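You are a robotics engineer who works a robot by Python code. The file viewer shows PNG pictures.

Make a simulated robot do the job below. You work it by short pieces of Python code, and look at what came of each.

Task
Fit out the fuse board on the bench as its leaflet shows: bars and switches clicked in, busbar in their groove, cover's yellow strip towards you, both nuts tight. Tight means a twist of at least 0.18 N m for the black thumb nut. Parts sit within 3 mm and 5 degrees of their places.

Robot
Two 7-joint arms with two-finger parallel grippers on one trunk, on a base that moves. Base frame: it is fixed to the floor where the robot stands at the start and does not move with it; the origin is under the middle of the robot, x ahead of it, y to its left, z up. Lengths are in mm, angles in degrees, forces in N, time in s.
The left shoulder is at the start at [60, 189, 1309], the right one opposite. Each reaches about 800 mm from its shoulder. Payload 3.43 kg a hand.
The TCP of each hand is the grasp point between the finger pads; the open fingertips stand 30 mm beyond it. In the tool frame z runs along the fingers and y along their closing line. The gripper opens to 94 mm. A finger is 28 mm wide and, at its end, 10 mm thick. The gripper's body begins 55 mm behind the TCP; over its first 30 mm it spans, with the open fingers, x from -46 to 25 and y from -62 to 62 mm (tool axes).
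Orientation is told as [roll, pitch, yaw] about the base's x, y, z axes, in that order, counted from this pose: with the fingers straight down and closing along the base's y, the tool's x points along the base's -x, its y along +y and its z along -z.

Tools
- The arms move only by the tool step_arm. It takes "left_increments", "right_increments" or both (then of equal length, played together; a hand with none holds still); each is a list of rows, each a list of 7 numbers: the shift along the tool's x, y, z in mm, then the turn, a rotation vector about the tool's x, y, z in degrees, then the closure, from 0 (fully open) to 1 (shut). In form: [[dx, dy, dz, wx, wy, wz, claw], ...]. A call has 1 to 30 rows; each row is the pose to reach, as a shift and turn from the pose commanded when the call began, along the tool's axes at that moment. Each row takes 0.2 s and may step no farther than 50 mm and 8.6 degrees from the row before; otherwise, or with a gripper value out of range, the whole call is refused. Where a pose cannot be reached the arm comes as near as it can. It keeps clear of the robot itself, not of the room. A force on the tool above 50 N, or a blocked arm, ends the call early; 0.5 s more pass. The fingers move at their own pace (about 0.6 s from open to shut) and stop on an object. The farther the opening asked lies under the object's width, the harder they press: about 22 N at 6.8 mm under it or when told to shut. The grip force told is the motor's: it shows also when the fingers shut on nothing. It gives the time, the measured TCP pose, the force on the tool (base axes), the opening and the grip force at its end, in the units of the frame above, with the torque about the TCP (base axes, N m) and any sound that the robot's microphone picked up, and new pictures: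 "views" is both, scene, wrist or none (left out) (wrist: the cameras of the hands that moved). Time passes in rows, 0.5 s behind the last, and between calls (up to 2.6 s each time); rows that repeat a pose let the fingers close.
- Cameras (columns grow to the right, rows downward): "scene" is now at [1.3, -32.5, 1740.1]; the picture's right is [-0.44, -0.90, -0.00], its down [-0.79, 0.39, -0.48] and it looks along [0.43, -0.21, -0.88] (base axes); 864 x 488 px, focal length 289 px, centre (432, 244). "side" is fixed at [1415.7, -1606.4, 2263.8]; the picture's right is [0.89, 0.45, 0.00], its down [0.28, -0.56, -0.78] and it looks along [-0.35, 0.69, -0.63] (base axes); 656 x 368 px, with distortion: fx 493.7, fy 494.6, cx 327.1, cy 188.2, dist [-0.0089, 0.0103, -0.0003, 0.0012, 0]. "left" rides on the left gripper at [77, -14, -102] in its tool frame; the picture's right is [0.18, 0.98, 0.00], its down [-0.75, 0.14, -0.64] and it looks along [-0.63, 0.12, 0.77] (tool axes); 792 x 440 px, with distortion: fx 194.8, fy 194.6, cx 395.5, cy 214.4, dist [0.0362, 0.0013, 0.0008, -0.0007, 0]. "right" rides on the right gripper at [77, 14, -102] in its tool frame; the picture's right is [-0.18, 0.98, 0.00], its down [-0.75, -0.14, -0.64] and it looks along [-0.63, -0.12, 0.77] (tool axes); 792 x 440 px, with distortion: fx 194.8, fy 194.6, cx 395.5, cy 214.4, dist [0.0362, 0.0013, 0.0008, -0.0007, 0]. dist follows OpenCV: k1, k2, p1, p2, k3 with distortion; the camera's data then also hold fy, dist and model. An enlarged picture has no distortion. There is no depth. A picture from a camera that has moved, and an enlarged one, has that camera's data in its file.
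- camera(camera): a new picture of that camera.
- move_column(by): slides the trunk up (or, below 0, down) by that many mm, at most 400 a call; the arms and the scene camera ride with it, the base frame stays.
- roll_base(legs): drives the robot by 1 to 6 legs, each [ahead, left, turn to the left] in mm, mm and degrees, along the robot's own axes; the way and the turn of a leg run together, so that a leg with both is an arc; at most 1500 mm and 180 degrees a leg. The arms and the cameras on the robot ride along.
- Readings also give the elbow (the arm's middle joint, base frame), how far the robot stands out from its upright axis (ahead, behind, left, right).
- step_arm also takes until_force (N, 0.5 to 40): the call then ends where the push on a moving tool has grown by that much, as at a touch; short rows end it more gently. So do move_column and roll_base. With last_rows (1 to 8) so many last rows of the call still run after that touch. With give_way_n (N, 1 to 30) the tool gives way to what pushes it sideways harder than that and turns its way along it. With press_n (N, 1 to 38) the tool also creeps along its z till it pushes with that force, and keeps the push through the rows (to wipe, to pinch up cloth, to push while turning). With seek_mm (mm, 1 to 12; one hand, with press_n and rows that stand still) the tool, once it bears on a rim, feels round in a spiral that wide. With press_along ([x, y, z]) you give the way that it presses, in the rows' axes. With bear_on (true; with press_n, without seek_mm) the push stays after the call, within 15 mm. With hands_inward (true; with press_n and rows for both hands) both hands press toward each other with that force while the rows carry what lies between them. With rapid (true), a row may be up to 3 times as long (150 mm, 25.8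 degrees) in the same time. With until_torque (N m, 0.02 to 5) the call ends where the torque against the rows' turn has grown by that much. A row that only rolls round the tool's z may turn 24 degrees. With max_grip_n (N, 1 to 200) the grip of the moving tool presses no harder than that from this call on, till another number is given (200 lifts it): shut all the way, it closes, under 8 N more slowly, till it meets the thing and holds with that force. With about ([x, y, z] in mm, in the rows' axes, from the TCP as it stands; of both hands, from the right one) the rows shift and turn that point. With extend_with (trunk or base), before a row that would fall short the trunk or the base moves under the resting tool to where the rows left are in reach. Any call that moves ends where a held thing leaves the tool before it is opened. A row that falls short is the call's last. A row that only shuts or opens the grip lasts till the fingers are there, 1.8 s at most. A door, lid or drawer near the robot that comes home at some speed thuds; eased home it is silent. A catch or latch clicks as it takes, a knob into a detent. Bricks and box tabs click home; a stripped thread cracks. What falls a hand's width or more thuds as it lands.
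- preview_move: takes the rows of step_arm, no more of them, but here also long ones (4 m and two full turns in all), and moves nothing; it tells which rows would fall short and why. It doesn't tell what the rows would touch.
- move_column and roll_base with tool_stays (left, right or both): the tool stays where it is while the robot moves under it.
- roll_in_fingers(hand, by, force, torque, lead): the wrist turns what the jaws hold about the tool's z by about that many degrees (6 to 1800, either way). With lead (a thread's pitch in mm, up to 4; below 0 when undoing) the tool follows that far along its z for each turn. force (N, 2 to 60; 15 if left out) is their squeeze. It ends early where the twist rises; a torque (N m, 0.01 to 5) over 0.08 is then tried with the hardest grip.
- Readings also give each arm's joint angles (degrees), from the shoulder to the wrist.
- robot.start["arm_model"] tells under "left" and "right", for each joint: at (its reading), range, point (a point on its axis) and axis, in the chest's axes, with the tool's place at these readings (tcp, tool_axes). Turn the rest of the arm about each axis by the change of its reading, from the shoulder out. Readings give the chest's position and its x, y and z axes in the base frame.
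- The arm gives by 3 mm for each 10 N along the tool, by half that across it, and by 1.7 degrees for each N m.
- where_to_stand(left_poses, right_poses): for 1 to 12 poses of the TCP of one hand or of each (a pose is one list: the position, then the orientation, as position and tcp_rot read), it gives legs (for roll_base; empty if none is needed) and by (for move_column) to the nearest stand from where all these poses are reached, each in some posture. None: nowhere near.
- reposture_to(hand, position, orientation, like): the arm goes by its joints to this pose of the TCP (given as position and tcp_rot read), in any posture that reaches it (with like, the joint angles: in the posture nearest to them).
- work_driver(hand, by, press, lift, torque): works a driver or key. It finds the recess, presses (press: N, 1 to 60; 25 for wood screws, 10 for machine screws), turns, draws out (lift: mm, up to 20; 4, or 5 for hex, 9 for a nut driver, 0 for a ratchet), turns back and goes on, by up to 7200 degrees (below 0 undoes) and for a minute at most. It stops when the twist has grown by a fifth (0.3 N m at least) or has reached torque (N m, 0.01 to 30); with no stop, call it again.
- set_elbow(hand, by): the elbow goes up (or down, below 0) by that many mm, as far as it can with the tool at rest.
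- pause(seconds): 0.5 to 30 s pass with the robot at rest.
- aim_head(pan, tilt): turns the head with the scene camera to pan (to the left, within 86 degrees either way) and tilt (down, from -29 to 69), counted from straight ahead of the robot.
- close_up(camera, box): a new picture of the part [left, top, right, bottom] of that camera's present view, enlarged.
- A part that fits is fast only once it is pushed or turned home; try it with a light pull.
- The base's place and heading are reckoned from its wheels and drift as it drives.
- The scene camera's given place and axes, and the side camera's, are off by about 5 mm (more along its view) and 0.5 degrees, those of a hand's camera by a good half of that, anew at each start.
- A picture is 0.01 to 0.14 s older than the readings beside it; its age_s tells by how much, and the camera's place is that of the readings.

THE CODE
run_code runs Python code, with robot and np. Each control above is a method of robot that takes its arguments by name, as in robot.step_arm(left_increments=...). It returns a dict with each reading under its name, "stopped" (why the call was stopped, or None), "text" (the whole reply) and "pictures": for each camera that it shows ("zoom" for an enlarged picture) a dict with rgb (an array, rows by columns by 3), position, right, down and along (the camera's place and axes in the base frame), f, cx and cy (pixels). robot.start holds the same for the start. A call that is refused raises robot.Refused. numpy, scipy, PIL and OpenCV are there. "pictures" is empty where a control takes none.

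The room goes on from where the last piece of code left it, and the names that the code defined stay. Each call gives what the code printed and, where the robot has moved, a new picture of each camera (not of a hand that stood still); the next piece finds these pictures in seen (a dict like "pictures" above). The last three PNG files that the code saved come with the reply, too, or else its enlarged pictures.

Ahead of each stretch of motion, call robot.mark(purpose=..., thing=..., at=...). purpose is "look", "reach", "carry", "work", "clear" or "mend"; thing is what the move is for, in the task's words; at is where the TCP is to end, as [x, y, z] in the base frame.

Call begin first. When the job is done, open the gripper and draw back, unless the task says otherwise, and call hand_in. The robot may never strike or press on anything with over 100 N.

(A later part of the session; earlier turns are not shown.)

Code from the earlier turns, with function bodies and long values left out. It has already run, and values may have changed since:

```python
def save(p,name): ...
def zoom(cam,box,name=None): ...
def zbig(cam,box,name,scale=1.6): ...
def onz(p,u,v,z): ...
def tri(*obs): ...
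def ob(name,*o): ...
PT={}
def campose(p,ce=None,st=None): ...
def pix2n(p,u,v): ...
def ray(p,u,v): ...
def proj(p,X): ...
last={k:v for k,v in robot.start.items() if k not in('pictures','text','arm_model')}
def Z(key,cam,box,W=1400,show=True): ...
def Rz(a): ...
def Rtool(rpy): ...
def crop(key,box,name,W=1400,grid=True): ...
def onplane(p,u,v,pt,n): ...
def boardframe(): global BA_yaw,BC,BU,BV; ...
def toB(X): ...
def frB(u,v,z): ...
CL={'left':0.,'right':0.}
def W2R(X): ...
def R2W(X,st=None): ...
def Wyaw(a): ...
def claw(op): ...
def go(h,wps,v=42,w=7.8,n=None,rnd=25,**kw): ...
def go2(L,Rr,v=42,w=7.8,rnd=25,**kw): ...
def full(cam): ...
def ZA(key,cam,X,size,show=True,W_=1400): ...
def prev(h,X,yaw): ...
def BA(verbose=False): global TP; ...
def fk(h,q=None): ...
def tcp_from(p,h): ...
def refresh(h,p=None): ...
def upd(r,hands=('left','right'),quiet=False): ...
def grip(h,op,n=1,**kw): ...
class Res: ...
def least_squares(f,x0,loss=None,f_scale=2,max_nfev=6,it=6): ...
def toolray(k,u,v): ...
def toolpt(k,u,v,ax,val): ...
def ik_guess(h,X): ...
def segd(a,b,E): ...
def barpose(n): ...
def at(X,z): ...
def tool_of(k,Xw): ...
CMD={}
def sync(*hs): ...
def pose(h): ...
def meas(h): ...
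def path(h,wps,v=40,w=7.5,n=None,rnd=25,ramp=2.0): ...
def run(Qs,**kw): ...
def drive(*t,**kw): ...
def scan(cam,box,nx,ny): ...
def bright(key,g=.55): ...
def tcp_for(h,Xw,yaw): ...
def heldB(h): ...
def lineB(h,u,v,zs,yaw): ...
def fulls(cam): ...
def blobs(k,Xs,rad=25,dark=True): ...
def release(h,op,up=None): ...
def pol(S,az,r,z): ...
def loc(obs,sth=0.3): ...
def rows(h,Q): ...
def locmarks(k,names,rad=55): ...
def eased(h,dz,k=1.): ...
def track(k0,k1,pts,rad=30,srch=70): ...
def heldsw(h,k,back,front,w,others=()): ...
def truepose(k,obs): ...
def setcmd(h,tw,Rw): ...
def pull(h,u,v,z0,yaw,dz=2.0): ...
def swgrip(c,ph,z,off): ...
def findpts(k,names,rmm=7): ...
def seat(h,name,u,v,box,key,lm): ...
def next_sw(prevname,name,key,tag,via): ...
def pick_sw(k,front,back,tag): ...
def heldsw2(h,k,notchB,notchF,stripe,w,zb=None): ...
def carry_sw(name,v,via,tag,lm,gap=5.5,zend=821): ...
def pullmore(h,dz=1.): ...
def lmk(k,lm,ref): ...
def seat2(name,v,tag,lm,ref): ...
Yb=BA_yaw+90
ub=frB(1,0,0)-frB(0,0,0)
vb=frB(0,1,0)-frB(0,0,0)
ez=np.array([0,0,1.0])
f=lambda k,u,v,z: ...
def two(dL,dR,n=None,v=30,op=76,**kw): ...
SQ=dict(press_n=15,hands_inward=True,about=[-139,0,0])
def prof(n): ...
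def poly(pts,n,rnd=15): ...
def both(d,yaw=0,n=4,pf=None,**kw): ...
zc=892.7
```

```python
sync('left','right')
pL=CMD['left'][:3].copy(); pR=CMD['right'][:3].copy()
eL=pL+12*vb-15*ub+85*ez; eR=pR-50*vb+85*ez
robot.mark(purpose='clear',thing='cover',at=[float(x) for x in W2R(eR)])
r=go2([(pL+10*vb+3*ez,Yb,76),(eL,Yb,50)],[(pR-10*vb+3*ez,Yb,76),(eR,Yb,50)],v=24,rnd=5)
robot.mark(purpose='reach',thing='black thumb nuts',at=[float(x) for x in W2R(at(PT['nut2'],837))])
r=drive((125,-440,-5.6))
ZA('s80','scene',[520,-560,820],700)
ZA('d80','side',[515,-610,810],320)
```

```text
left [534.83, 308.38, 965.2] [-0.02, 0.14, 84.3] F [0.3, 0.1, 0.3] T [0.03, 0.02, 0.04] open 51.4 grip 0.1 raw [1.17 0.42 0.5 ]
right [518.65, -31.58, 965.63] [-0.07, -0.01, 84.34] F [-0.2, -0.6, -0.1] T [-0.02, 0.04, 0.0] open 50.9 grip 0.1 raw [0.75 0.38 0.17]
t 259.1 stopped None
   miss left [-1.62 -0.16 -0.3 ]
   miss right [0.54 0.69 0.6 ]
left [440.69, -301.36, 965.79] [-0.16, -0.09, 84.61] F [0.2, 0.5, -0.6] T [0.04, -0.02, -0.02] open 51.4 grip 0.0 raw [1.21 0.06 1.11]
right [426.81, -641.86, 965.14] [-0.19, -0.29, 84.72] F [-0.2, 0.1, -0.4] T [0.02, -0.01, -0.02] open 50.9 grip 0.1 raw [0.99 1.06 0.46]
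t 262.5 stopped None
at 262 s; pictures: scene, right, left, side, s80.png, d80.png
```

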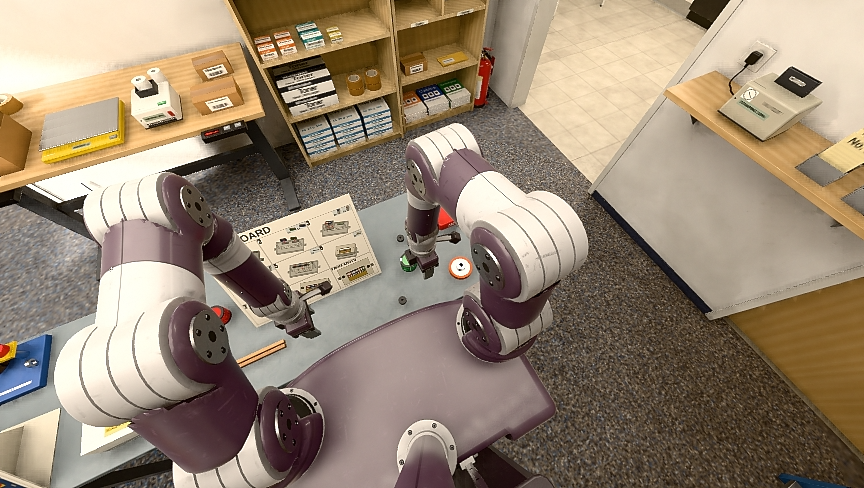

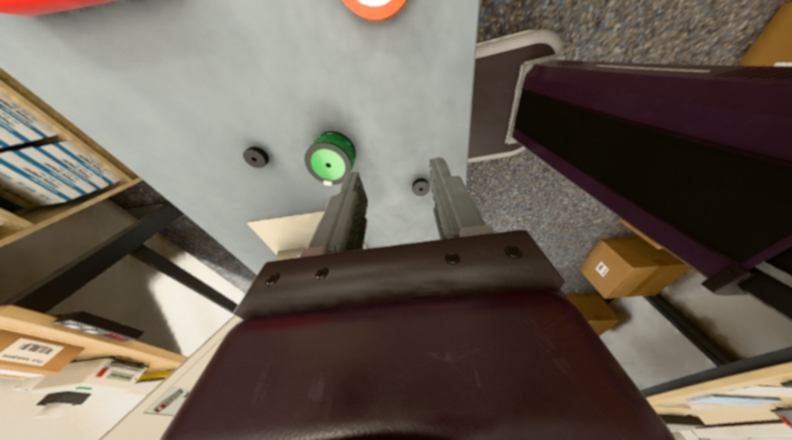

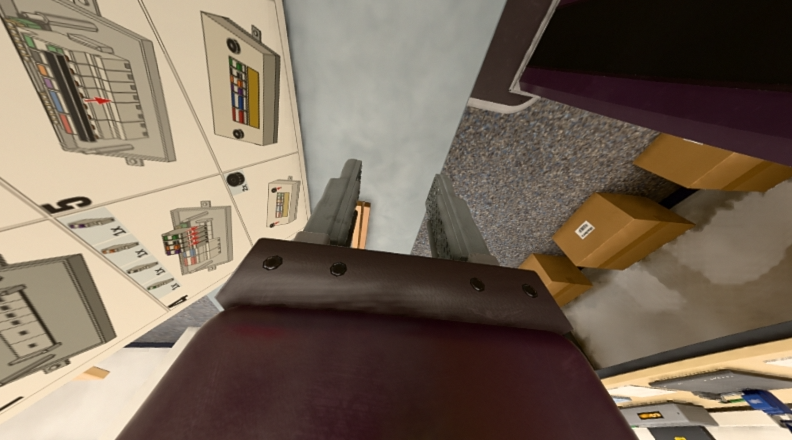

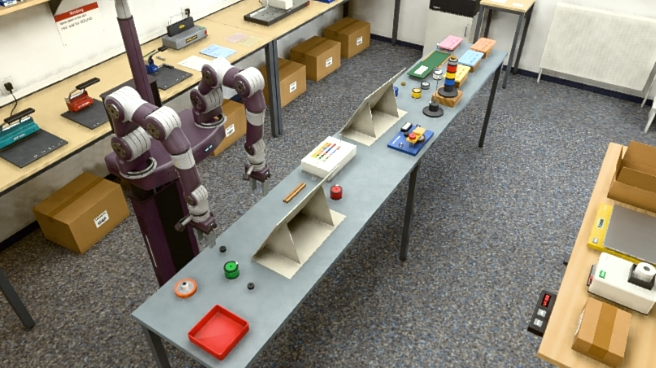

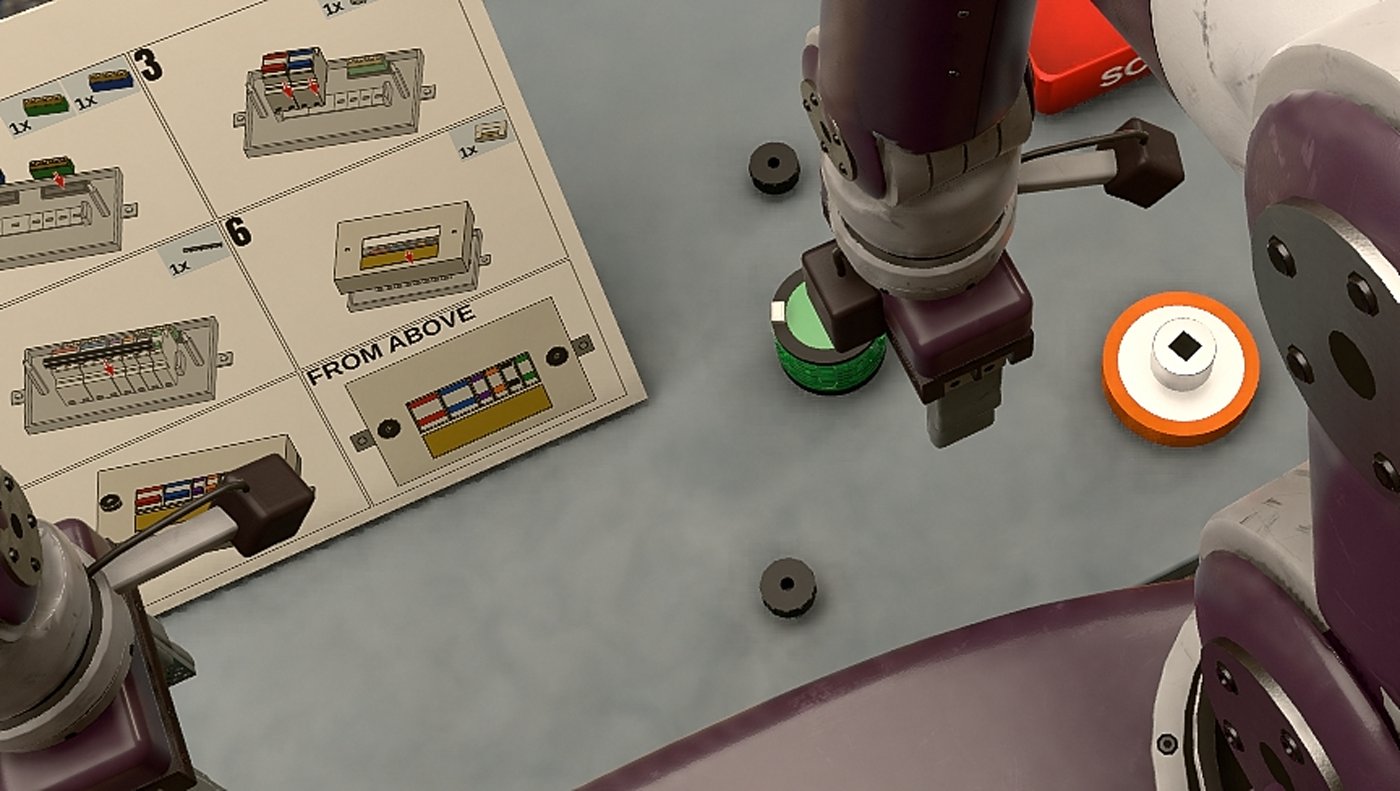

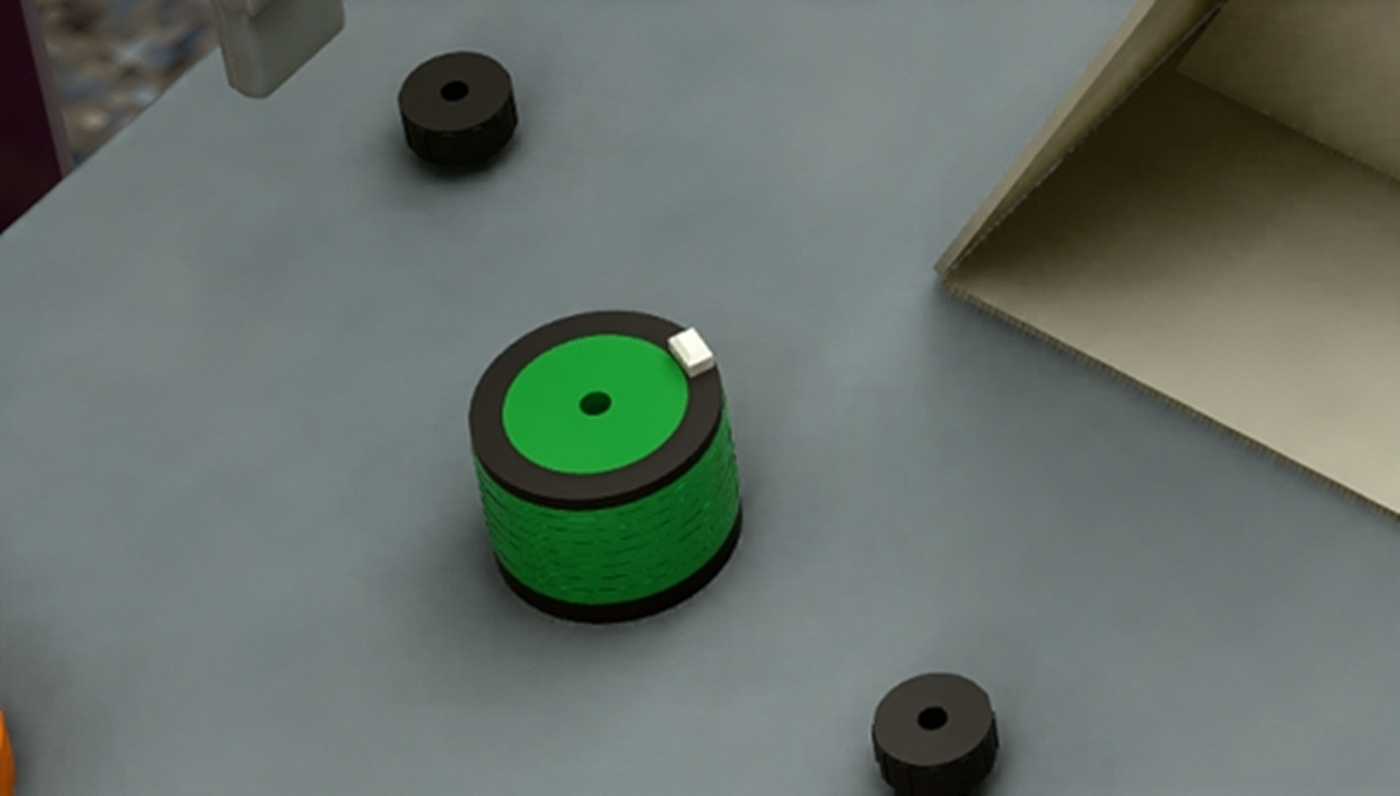

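```python
print(onz('s80',787,583,817.2),onz('s80',773,162,817.2),onz('d80',454,91,817.2),onz('d80',932,718,817.2))
loc([('nut1','s80',787,583),('nut2','s80',773,162)])
refresh('left'); refresh('right')
ZA('r80','right',PT['nut2']-6*ez,90,show=False); bright('r80')
ZA('r81','right',PT['nut1']-6*ez,90,show=False); bright('r81')
ZA('d81','side',PT['nut2']-6*ez,110,show=False); bright('d81')
for y in (84.4,45,0,-30): print(y,prev('left',at(PT['nut1'],837),y),'|',prev('right',at(PT['nut2'],837),y))
```

```text
[ 412.74 -549.78  817.2 ] [ 620.08 -656.66  817.2 ] [ 411.01 -559.41  817.2 ] [ 618.08 -667.23  817.2 ]
drift [ 0.63 -8.37 -0.16] shift at points [ -2.12 -10.01] max res 0.06967452431456422
84.4 left hand would fall short: row 1 (row 1: the arm would meet the other arm; short by 3.0 mm and 0.0 degrees; the last pose is in reach with the trunk moved by -100.0 mm; with extend_with the robot looks for a place from which the rows are in reach) | every row is in reach
45 left hand would fall short: row 1 (row 1: the arm would meet the other arm; short by 3.0 mm and 0.0 degrees; the last pose is in reach with the trunk moved by -100.0 mm; with extend_with the robot looks for a place from which the rows are in reach) | every row is in reach
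0 left hand would fall short: row 1 (row 1: the arm would meet the other arm; short by 6.0 mm and 2.0 degrees; the last pose is in reach with the trunk moved by 50.0 mm; with extend_with the robot looks for a place from which the rows are in reach) | every row is in reach
-30 left hand would fall short: row 1 (row 1: the arm would meet the other arm; short by 6.0 mm and 2.0 degrees; the last pose is in reach with the trunk moved by 50.0 mm; with extend_with the robot looks for a place from which the rows are in reach) | every row is in reach
at 262 s; pictures: scene, side, r80.png, r81.png, d81.png
```

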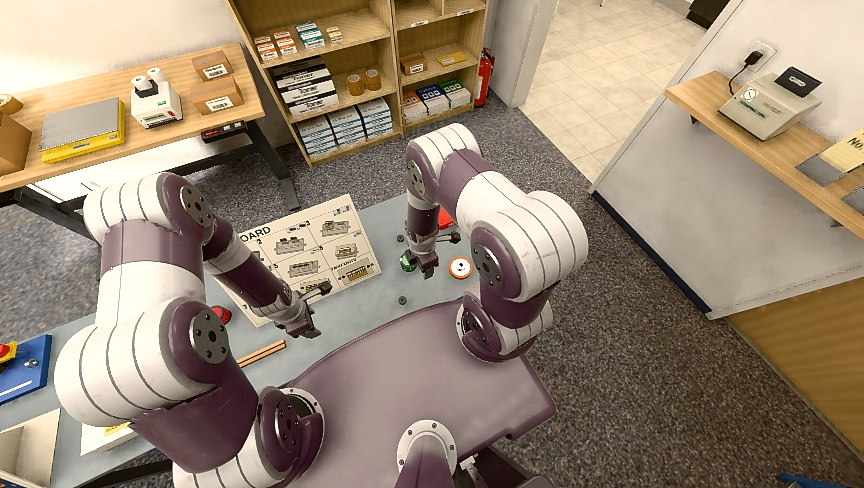

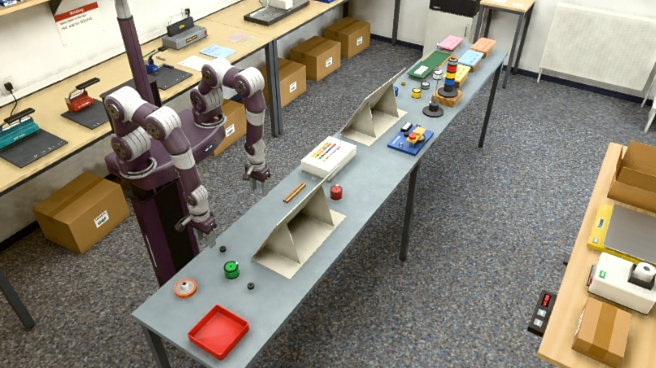

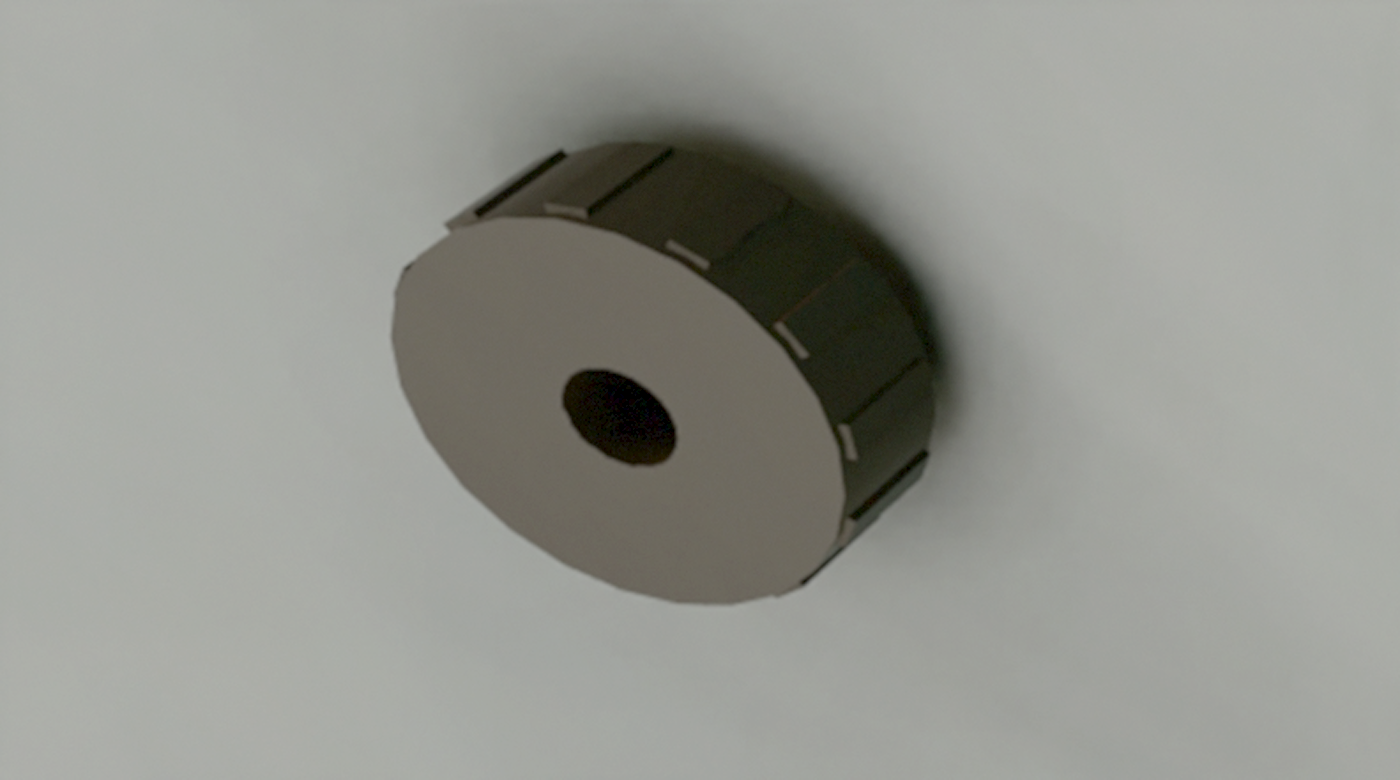

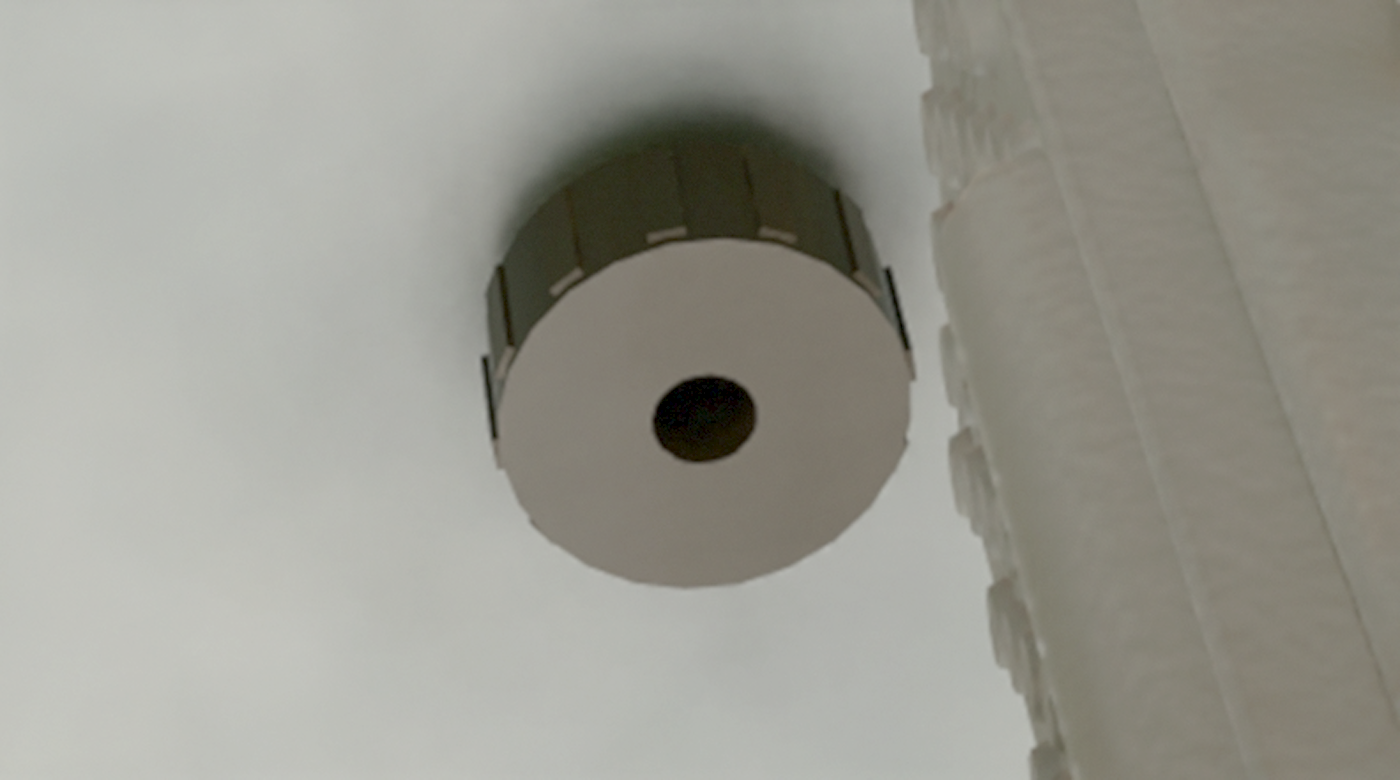

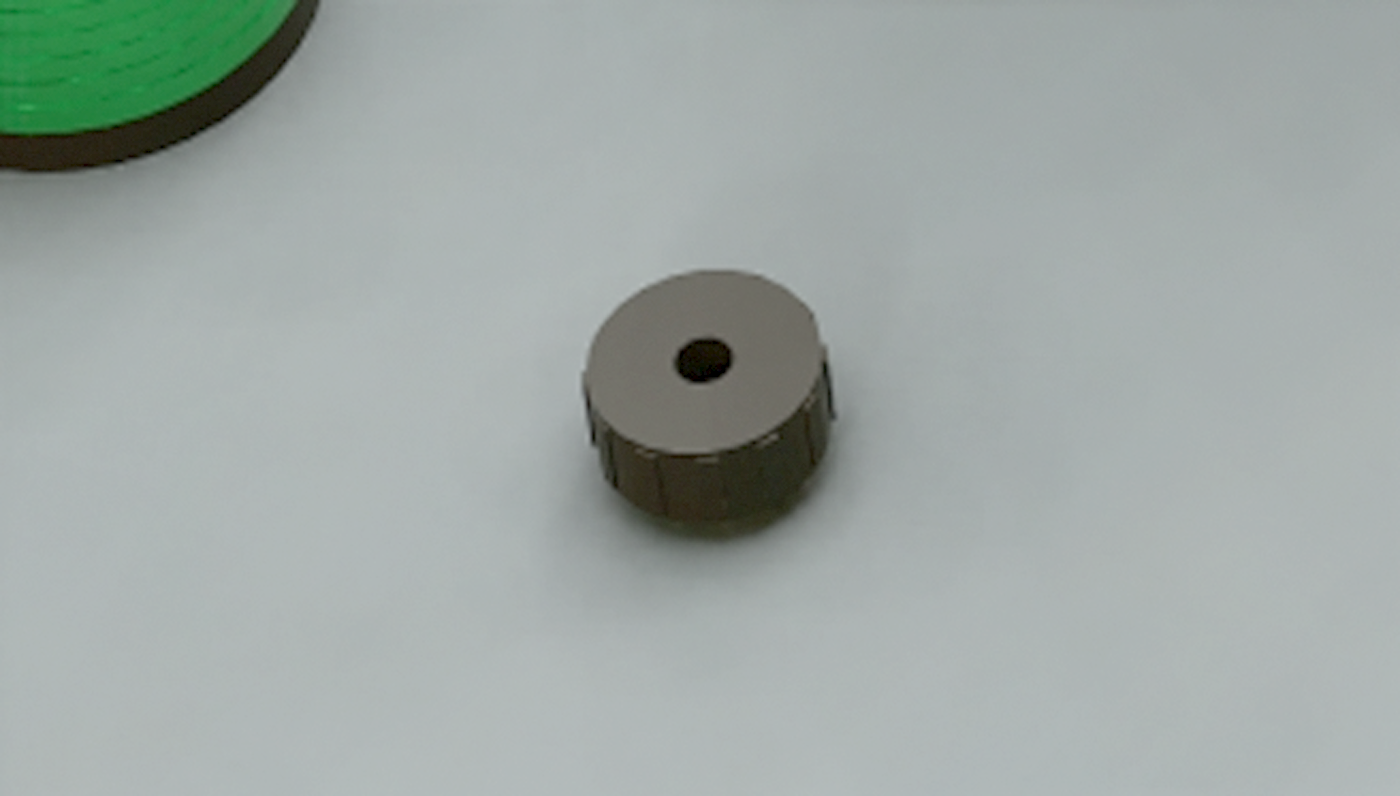

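```python
t2=tri(('r80',620,417),('d80',932,718),('s80',773,162)); t1=tri(('r81',704,418),('d80',454,91),('s80',787,583)); print(t1,t2)
for z in (817.2,819,821):
    c=onz('r81',704,418,z); a=onz('r81',497,425,z); b=onz('r81',911,395,z); print(z,c,np.linalg.norm(a-b),onz('r80',620,417,z))
# head thickness from the side camera
c=onz('d81',704,359,817.2); e=onz('d81',706,452,817.2); print(np.linalg.norm(e-c))
for dz in (10,12,14,16): print(dz,proj('d81',e-dz*ez))
c=onz('r80',620,417,817.2); e=onz('r80',745,312,817.2); print(np.linalg.norm(e-c))
for dz in (10,12,14,16): print(dz,proj('r80',e-dz*ez))
N1=onz('r81',704,418,817.2); N2=onz('r80',620,417,817.2)
WL=[(at(N1+np.array([8,70,0]),930),Yb,50),(at(N1,862),Yb,50)]; WR=[(at(N2+np.array([-15,-8,0]),935),Yb,50),(at(N2,862),Yb,50)]
QL=path('left',WL,n=12); QR=path('right',WR,n=12)
pv=robot.preview_move(left_increments=rows('left',QL),right_increments=rows('right',QR)); print(pv['text'][:600])
```

```text
(array([ 411.25, -559.67,  816.63]), [0.9, 0.7, 0.3]) (array([ 618.19, -667.6 ,  817.24]), [0.7, 0.3, 0.6])
817.2 [ 411.69 -560.92  817.2 ] 25.96017003780031 [ 618.6  -668.24  817.2 ]
819 [ 411.64 -562.11  819.  ] 25.77429714809884 [ 617.07 -668.67  819.  ]
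821 [ 411.59 -563.43  821.  ] 25.567771715097173 [ 615.37 -669.14  821.  ]
13.1763589691308
10 [714.96 510.56]
12 [716.75 522.22]
14 [718.53 533.87]
16 [720.31 545.5 ]
12.924484026508539
10 [826.53 247.11]
12 [842.28 234.57]
14 [857.86 222.17]
16 [873.27 209.91]
every row is in reach
at 262 s; pictures: scene, side
```

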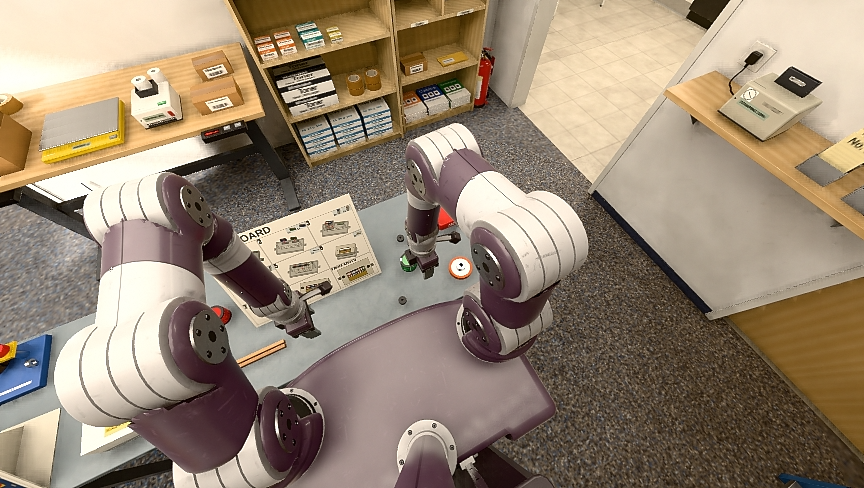

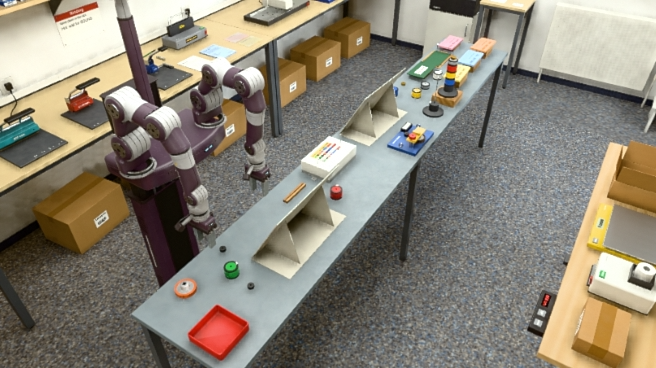

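```python
WL=[(at(N1+np.array([8,70,0]),930),Yb,46),(at(N1,860),Yb,44)]; WR=[(at(N2+np.array([-15,-8,0]),935),Yb,46),(at(N2,860),Yb,44)]
r=go2(WL,WR,v=36)
Z('r82','right',[330,120,470,230]); Z('l82','left',[320,120,460,230])
```

```text
left [413.18, -559.53, 861.62] [0.01, 0.07, 84.74] F [0.5, 0.8, 0.1] T [0.0, 0.0, 0.02] open 45.7 grip 0.0 raw [ 0.52  0.13 -0.72]
right [618.55, -666.52, 861.62] [-0.23, 0.1, 84.31] F [-0.1, -0.6, 0.3] T [-0.01, 0.01, 0.04] open 45.3 grip 0.1 raw [ 0.95  1.62 -0.92]
t 265.6 stopped None
   miss left [1.49 1.39 1.62]
   miss right [-0.05  1.72  1.62]
at 266 s; pictures: scene, right, left, side, r82.png, l82.png
```

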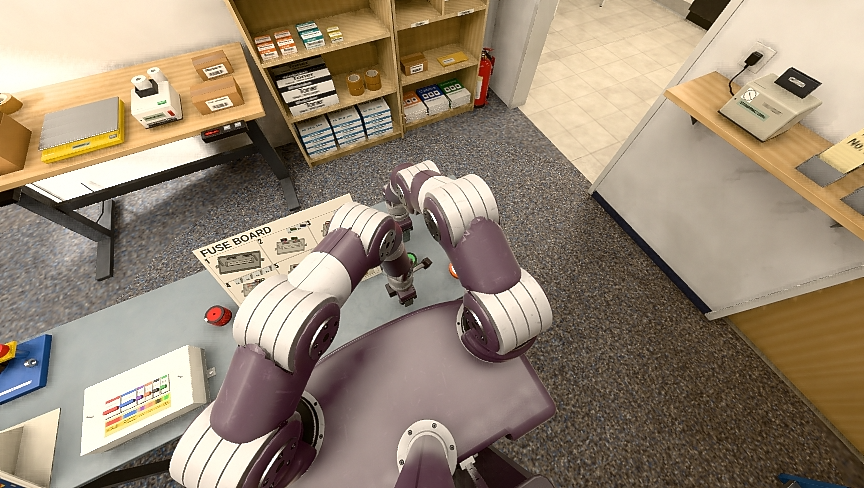

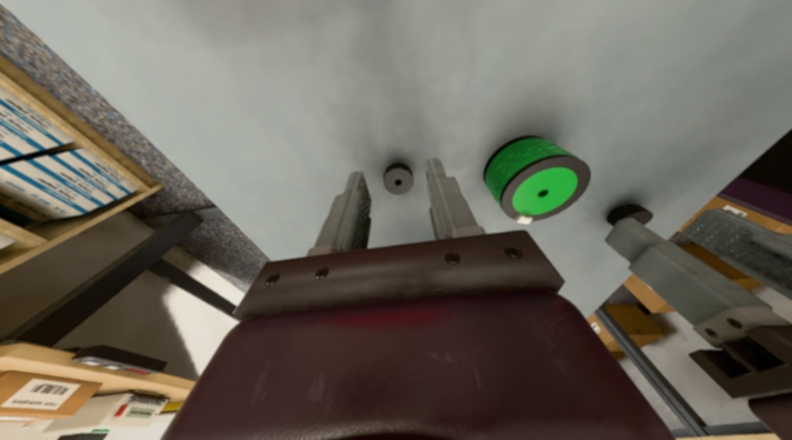

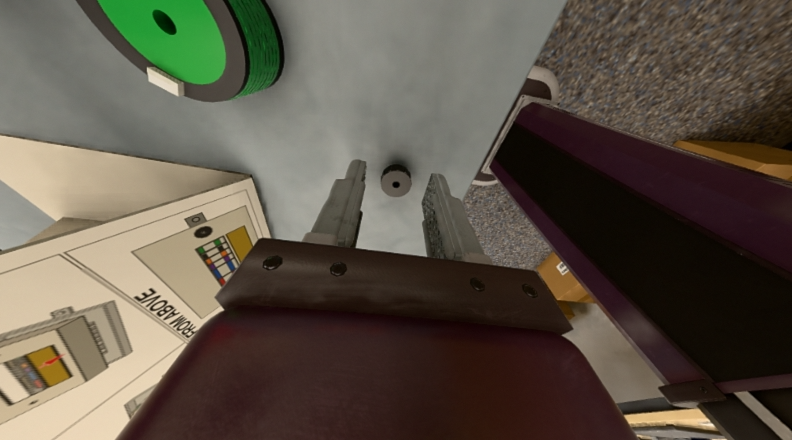

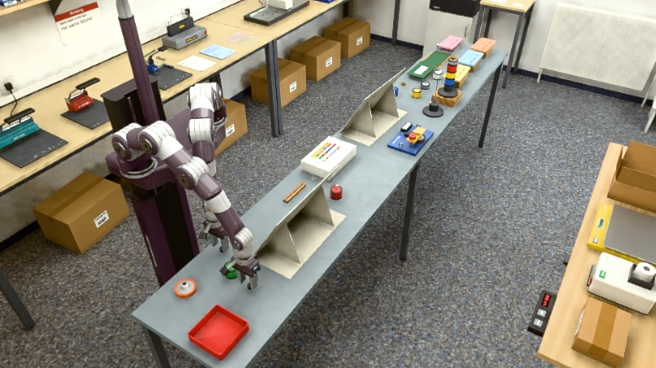

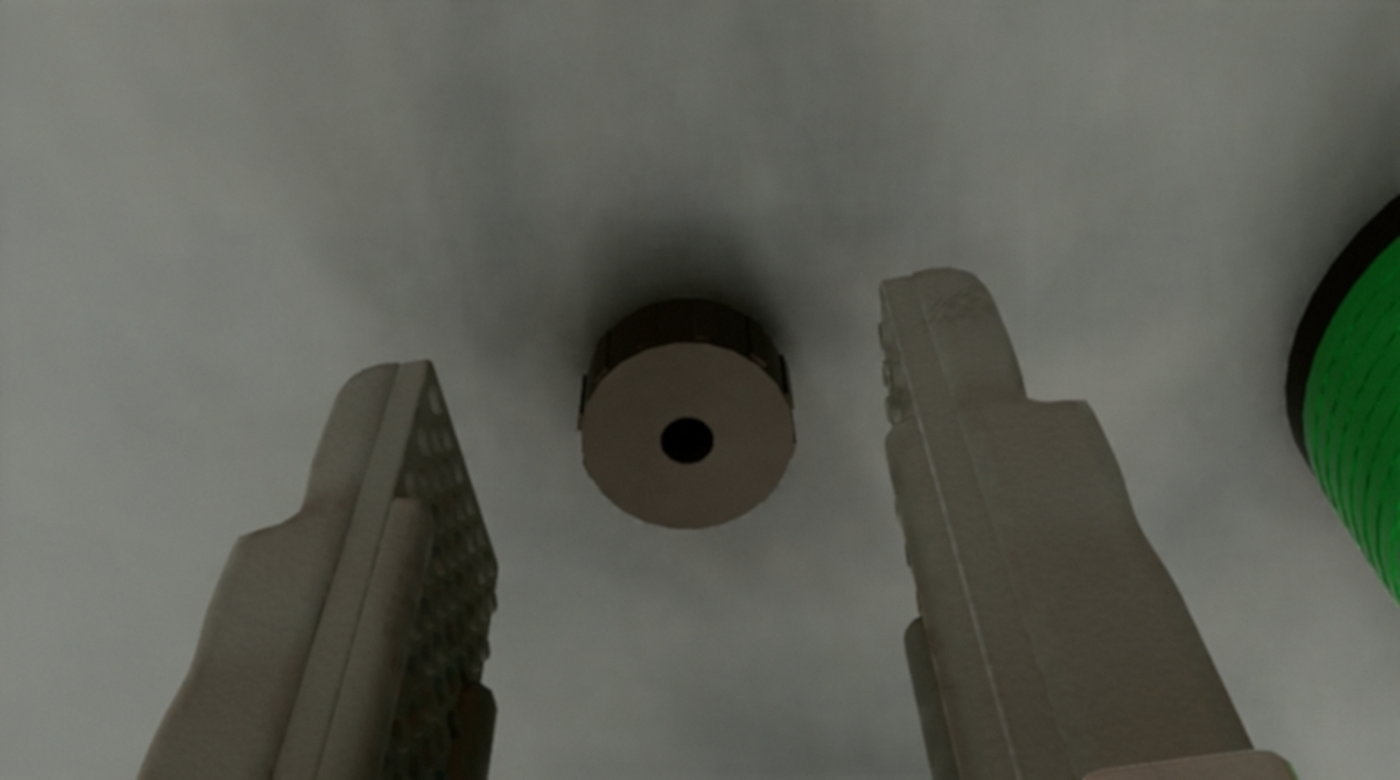

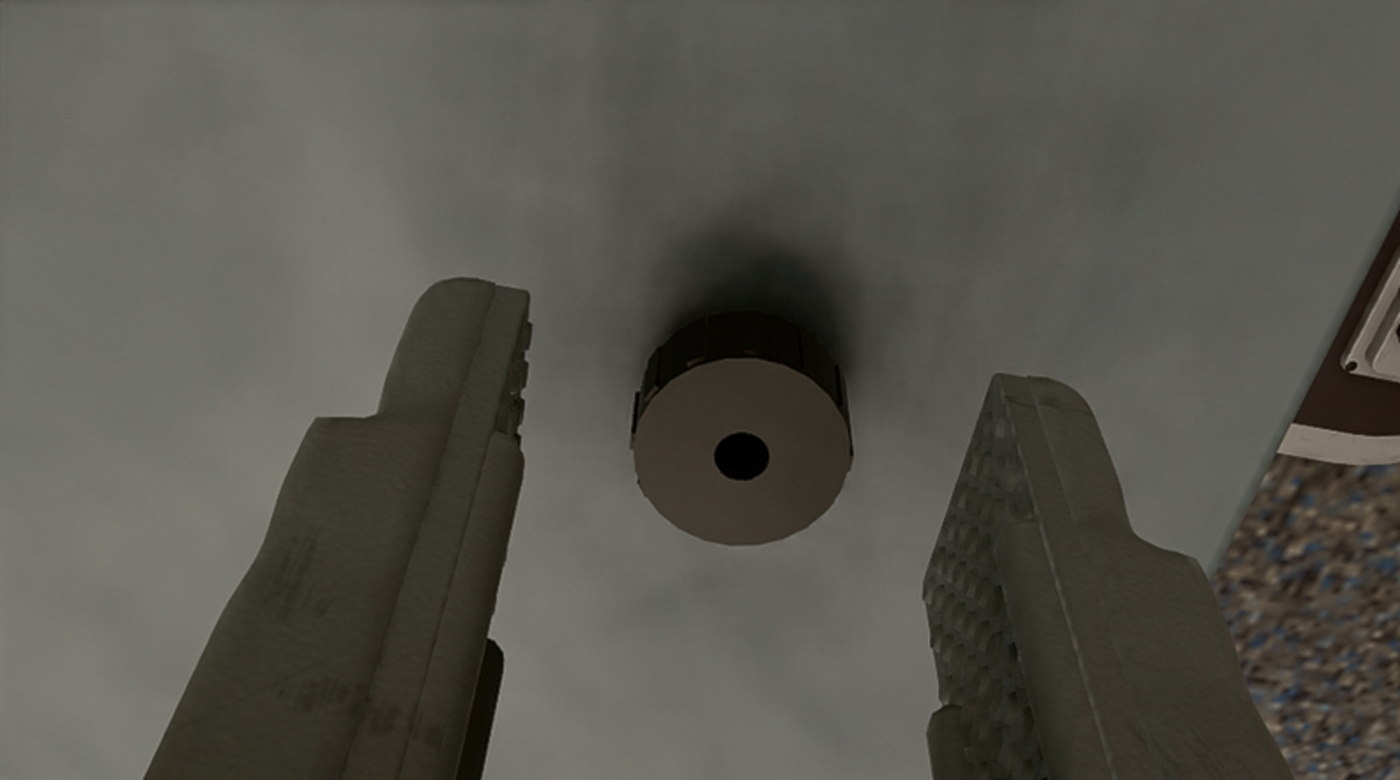

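```python
def circ(k,pts,z):
    Q=np.array([toolpt(k,u,v,2,z)[:2] for u,v in pts]); A=np.c_[2*Q,np.ones(len(Q))]; s=np.linalg.lstsq(A,(Q**2).sum(1),rcond=None)[0]
    return s[:2],2*np.sqrt(s[2]+s[0]**2+s[1]**2)
for z in (42,44,46):
    print(z,'R',circ('r82',[(581,437),(795,432),(688,529),(686,342)],z),toolpt('r82',687,441,2,z),'L',circ('l82',[(634,452),(850,452),(743,545),(742,358)],z),toolpt('l82',742,456,2,z))
print('fingertip corners R',toolpt('r82',431,360,2,30),toolpt('r82',881,280,2,30),toolpt('r82',497,563,2,30),' L',toolpt('l82',528,290,2,30),toolpt('l82',995,373,2,30),toolpt('l82',924,578,2,30))
print(tri(('r80',620,417),('r82',687,441)),tri(('r81',704,418),('l82',742,456)))
```

```text
42 R (array([-7.92,  0.34]), np.float64(25.771103665137424)) [-8.02  0.2  42.  ] L (array([-8.25,  1.52]), np.float64(25.43578325925951)) [-8.23  1.51 42.  ]
44 R (array([-9.09,  0.16]), np.float64(26.12438087125486)) [-9.19  0.02 44.  ] L (array([-9.45,  1.74]), np.float64(25.79598677495163)) [-9.43  1.74 44.  ]
46 R (array([-10.25,  -0.02]), np.float64(26.477658077372276)) [-10.36  -0.16  46.  ] L (array([-10.65,   1.96]), np.float64(26.156190290643757)) [-10.62   1.96  46.  ]
fingertip corners R [ 13.65 -23.72  30.  ] [13.93 23.99 30.  ] [-13.21 -23.68  30.  ]  L [ 13.74 -24.18  30.  ] [13.51 24.   30.  ] [-13.18  23.81  30.  ]
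(array([ 618.23, -668.1 ,  817.98]), [0.4, 0.4]) (array([ 411.5 , -556.98,  812.3 ]), [0.7, 0.7])
at 266 s; pictures: none, as the robot has not moved
```

```python
def tsh(h,t): return CMD[h][:3]+Rtool(CMD[h][3:6])@np.array(t,float)
r=go2([(tsh('left',[-9.8,1.8,13]),None,40),(tsh('left',[-9.8,1.8,24.8]),None,36)],[(tsh('right',[-9.0,0.0,12]),None,40),(tsh('right',[-9.0,0.0,24.0]),None,36)],v=9,rnd=3)
Z('r83','right',[330,120,470,230]); Z('l83','left',[320,120,460,230])
```

```text
left [413.71, -548.13, 834.77] [-0.12, -0.0, 84.76] F [-0.1, 0.4, -0.3] T [0.01, 0.03, 0.04] open 35.5 grip 0.1 raw [ 0.69 -1.17  0.23]
right [620.2, -657.3, 835.99] [0.13, 0.06, 84.26] F [-0.4, 0.6, -0.2] T [0.0, -0.04, -0.02] open 35.1 grip 0.1 raw [0.   0.   0.41]
t 267.5 stopped None
   miss left [ 2.86  2.86 -0.43]
   miss right [ 0.72  1.99 -0.01]
at 267 s; pictures: scene, right, left, side, r83.png, l83.png
```

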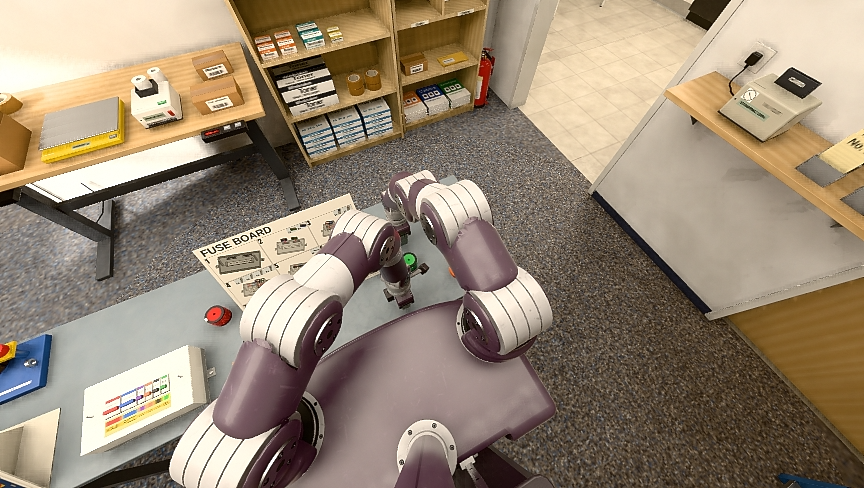

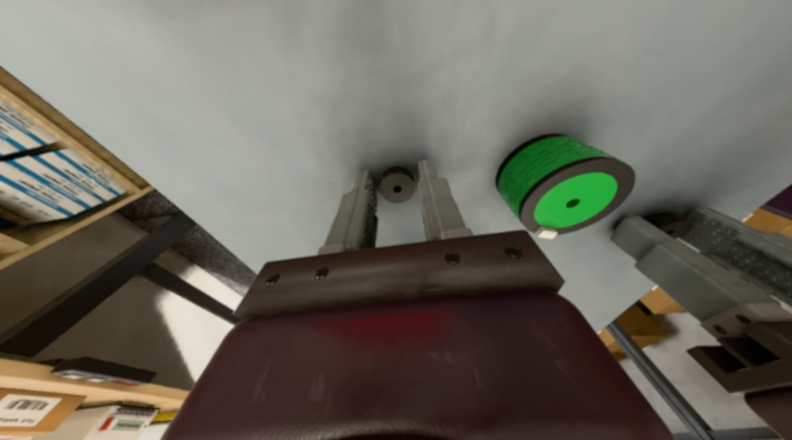

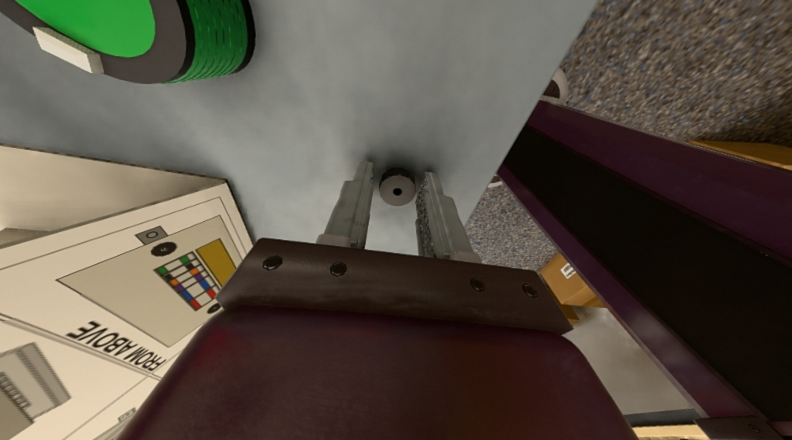

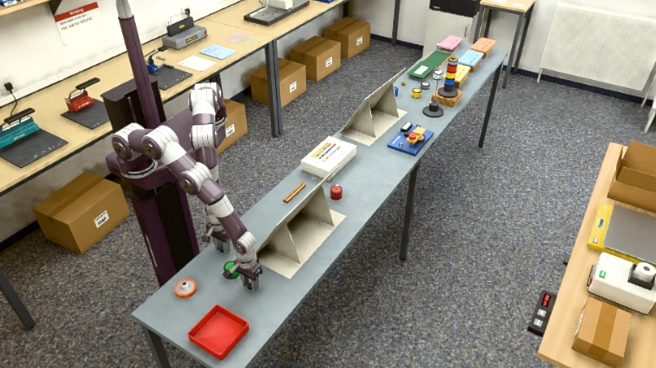

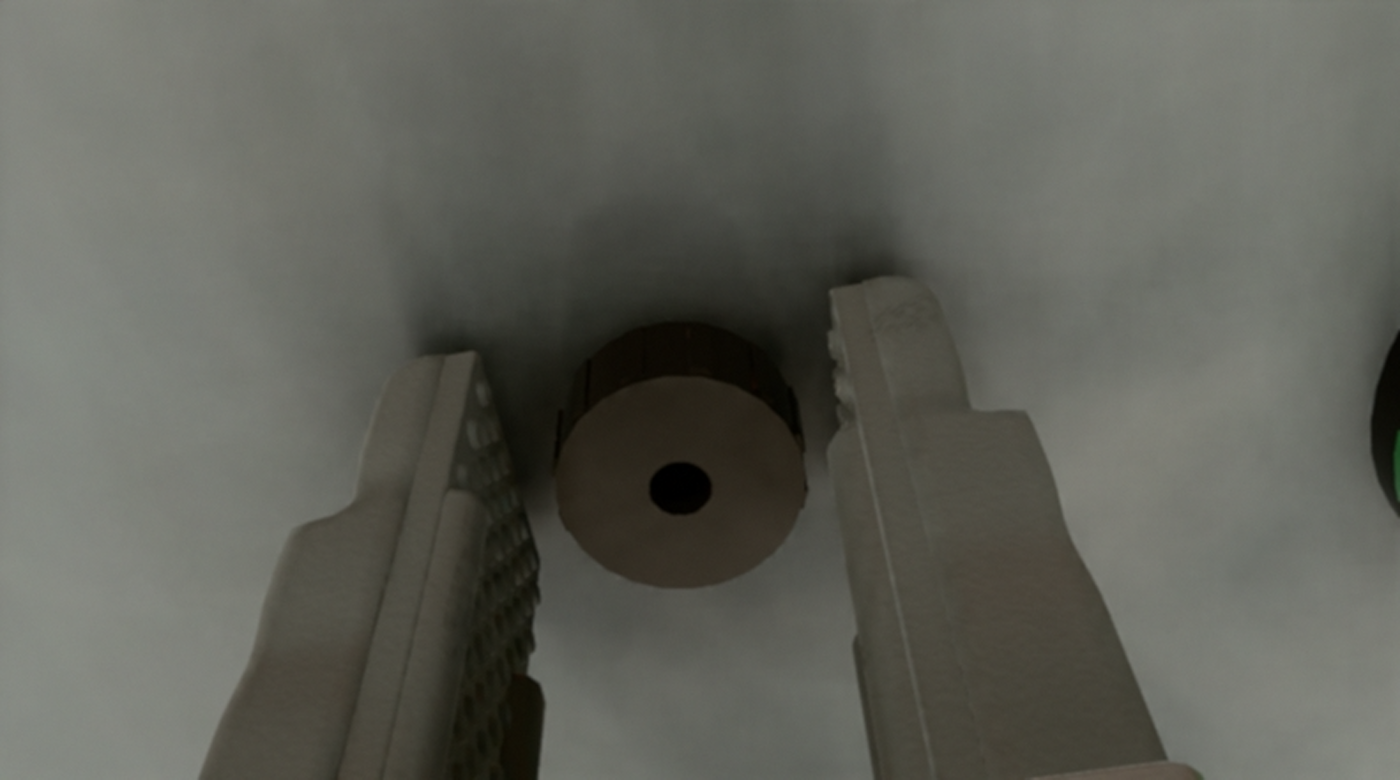

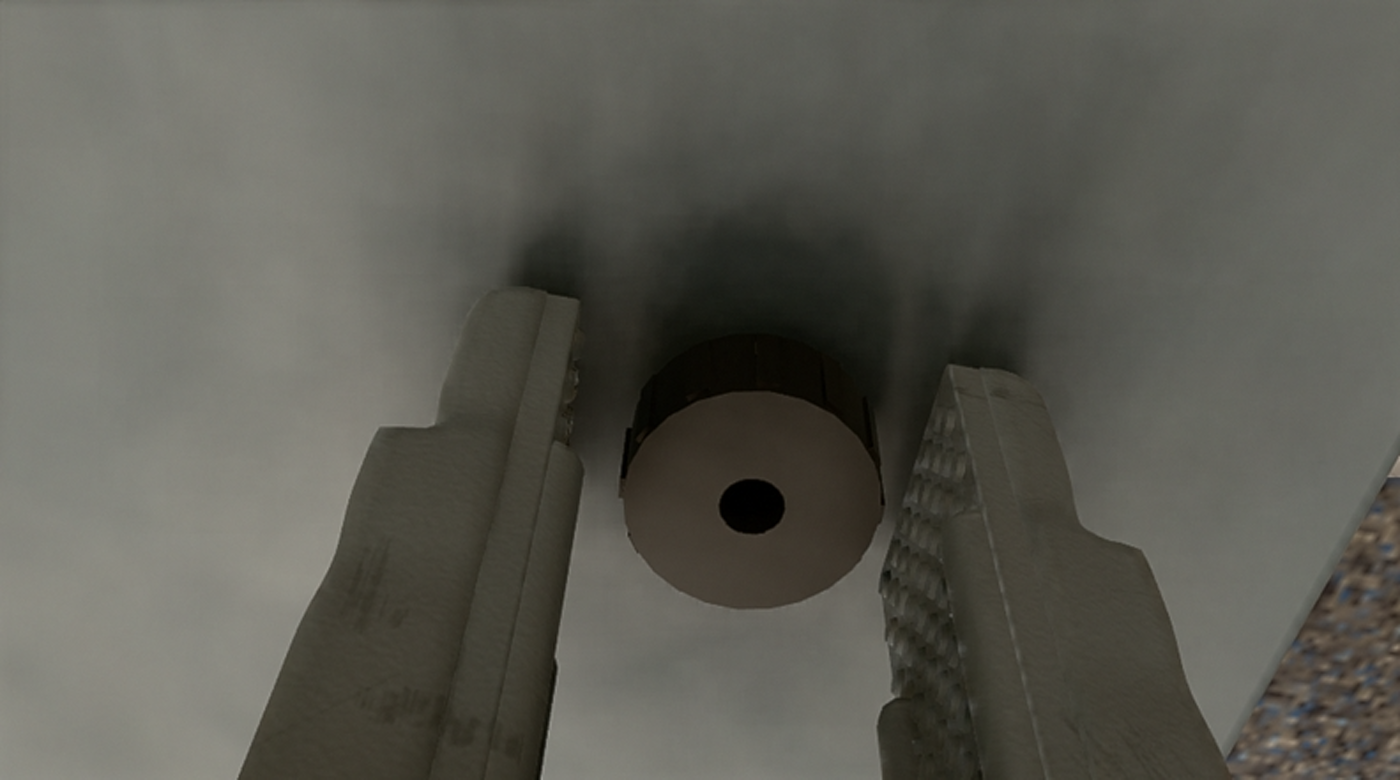

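```python
for z in (17,18,19,20):
    print(z,'R',circ('r83',[(555,484),(806,478),(681,589),(680,375)],z),toolpt('r83',680,488,2,z),'L',circ('l83',[(623,501),(882,501),(753,609),(752,390)],z),toolpt('l83',752,506,2,z))
```

```text
17 R (array([1.25, 0.84]), np.float64(25.698901443371504)) [ 1.28  0.79 17.  ] L (array([1.24, 0.81]), np.float64(25.816300099528505)) [ 1.24  0.76 17.  ]
18 R (array([0.62, 0.74]), np.float64(25.911469394277198)) [ 0.65  0.69 18.  ] L (array([0.6 , 0.94]), np.float64(26.038413885142898)) [ 0.6   0.89 18.  ]
19 R (array([-0.01,  0.63]), np.float64(26.1240373451829)) [ 0.03  0.59 19.  ] L (array([-0.05,  1.07]), np.float64(26.260527670757295)) [-0.05  1.02 19.  ]
20 R (array([-0.64,  0.53]), np.float64(26.336605296088585)) [-0.6   0.48 20.  ] L (array([-0.7,  1.2]), np.float64(26.482641456371685)) [-0.69  1.15 20.  ]
at 267 s; pictures: none, as the robot has not moved
```

```python
def direct(rowsd,**kw):
    r=robot.step_arm(**{h+'_increments':[[float(x) for x in row] for row in rw] for h,rw in rowsd.items()},**kw)
    for h,rw in rowsd.items():
        CMD[h][:3]=tsh(h,rw[-1][:3]); CMD[h][5]-=rw[-1][5]; CL[h]=rw[-1][6]
    upd(r,tuple(rowsd)); return r
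r=direct({'left':[[0.4,0.8,-1.4,0,0,0,CL['left']],[0.4,0.8,-1.4,0,0,0,1]],'right':[[0,0.5,-0.7,0,0,0,CL['right']],[0,0.5,-0.7,0,0,0,1]]})
Z('r84','right',[330,120,470,230]); Z('l84','left',[320,120,460,230])
if 22<last['left_opening']<28 and 22<last['right_opening']<28:
    robot.mark(purpose='carry',thing='black thumb nuts',at=[float(x) for x in W2R(at(PT['postR'],925))])
    pL=CMD['left'][:3].copy(); pR=CMD['right'][:3].copy()
    r=go2([(pL+25*ez,None,None)],[(pR+25*ez,None,None)],v=12)
    Z('r85','right',[330,120,470,230]); Z('l85','left',[320,120,460,230])
```

```text
left [412.26, -549.1, 835.73] [-0.03, 0.04, 84.75] F [-0.2, -1.4, -0.1] T [-0.02, -0.01, 0.0] open 23.5 grip 22.5 raw [1.74 0.   2.07]
right [619.35, -657.55, 837.8] [0.27, -0.12, 84.27] F [-0.3, 0.1, -0.4] T [-0.02, 0.0, 0.02] open 24.5 grip 22.3 raw [ 0.25  0.05 -0.7 ]
t 268.1 stopped None
left [413.28, -550.16, 860.67] [-0.05, 0.01, 84.83] F [0.0, 0.3, -0.7] T [0.04, 0.01, -0.02] open 23.5 grip 22.1 raw [ 0.42 -0.54 -0.27]
right [619.14, -657.47, 862.47] [0.15, -0.08, 84.21] F [-0.3, -0.1, -1.3] T [0.02, -0.01, 0.0] open 24.5 grip 22.4 raw [-0.44 -0.13  0.93]
t 269.4 stopped None
   miss left [ 3.26  1.15 -0.93]
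   miss right [0.16 1.77 0.77]
at 269 s; pictures: scene, right, left, side, l84.png, r85.png, l85.png
```

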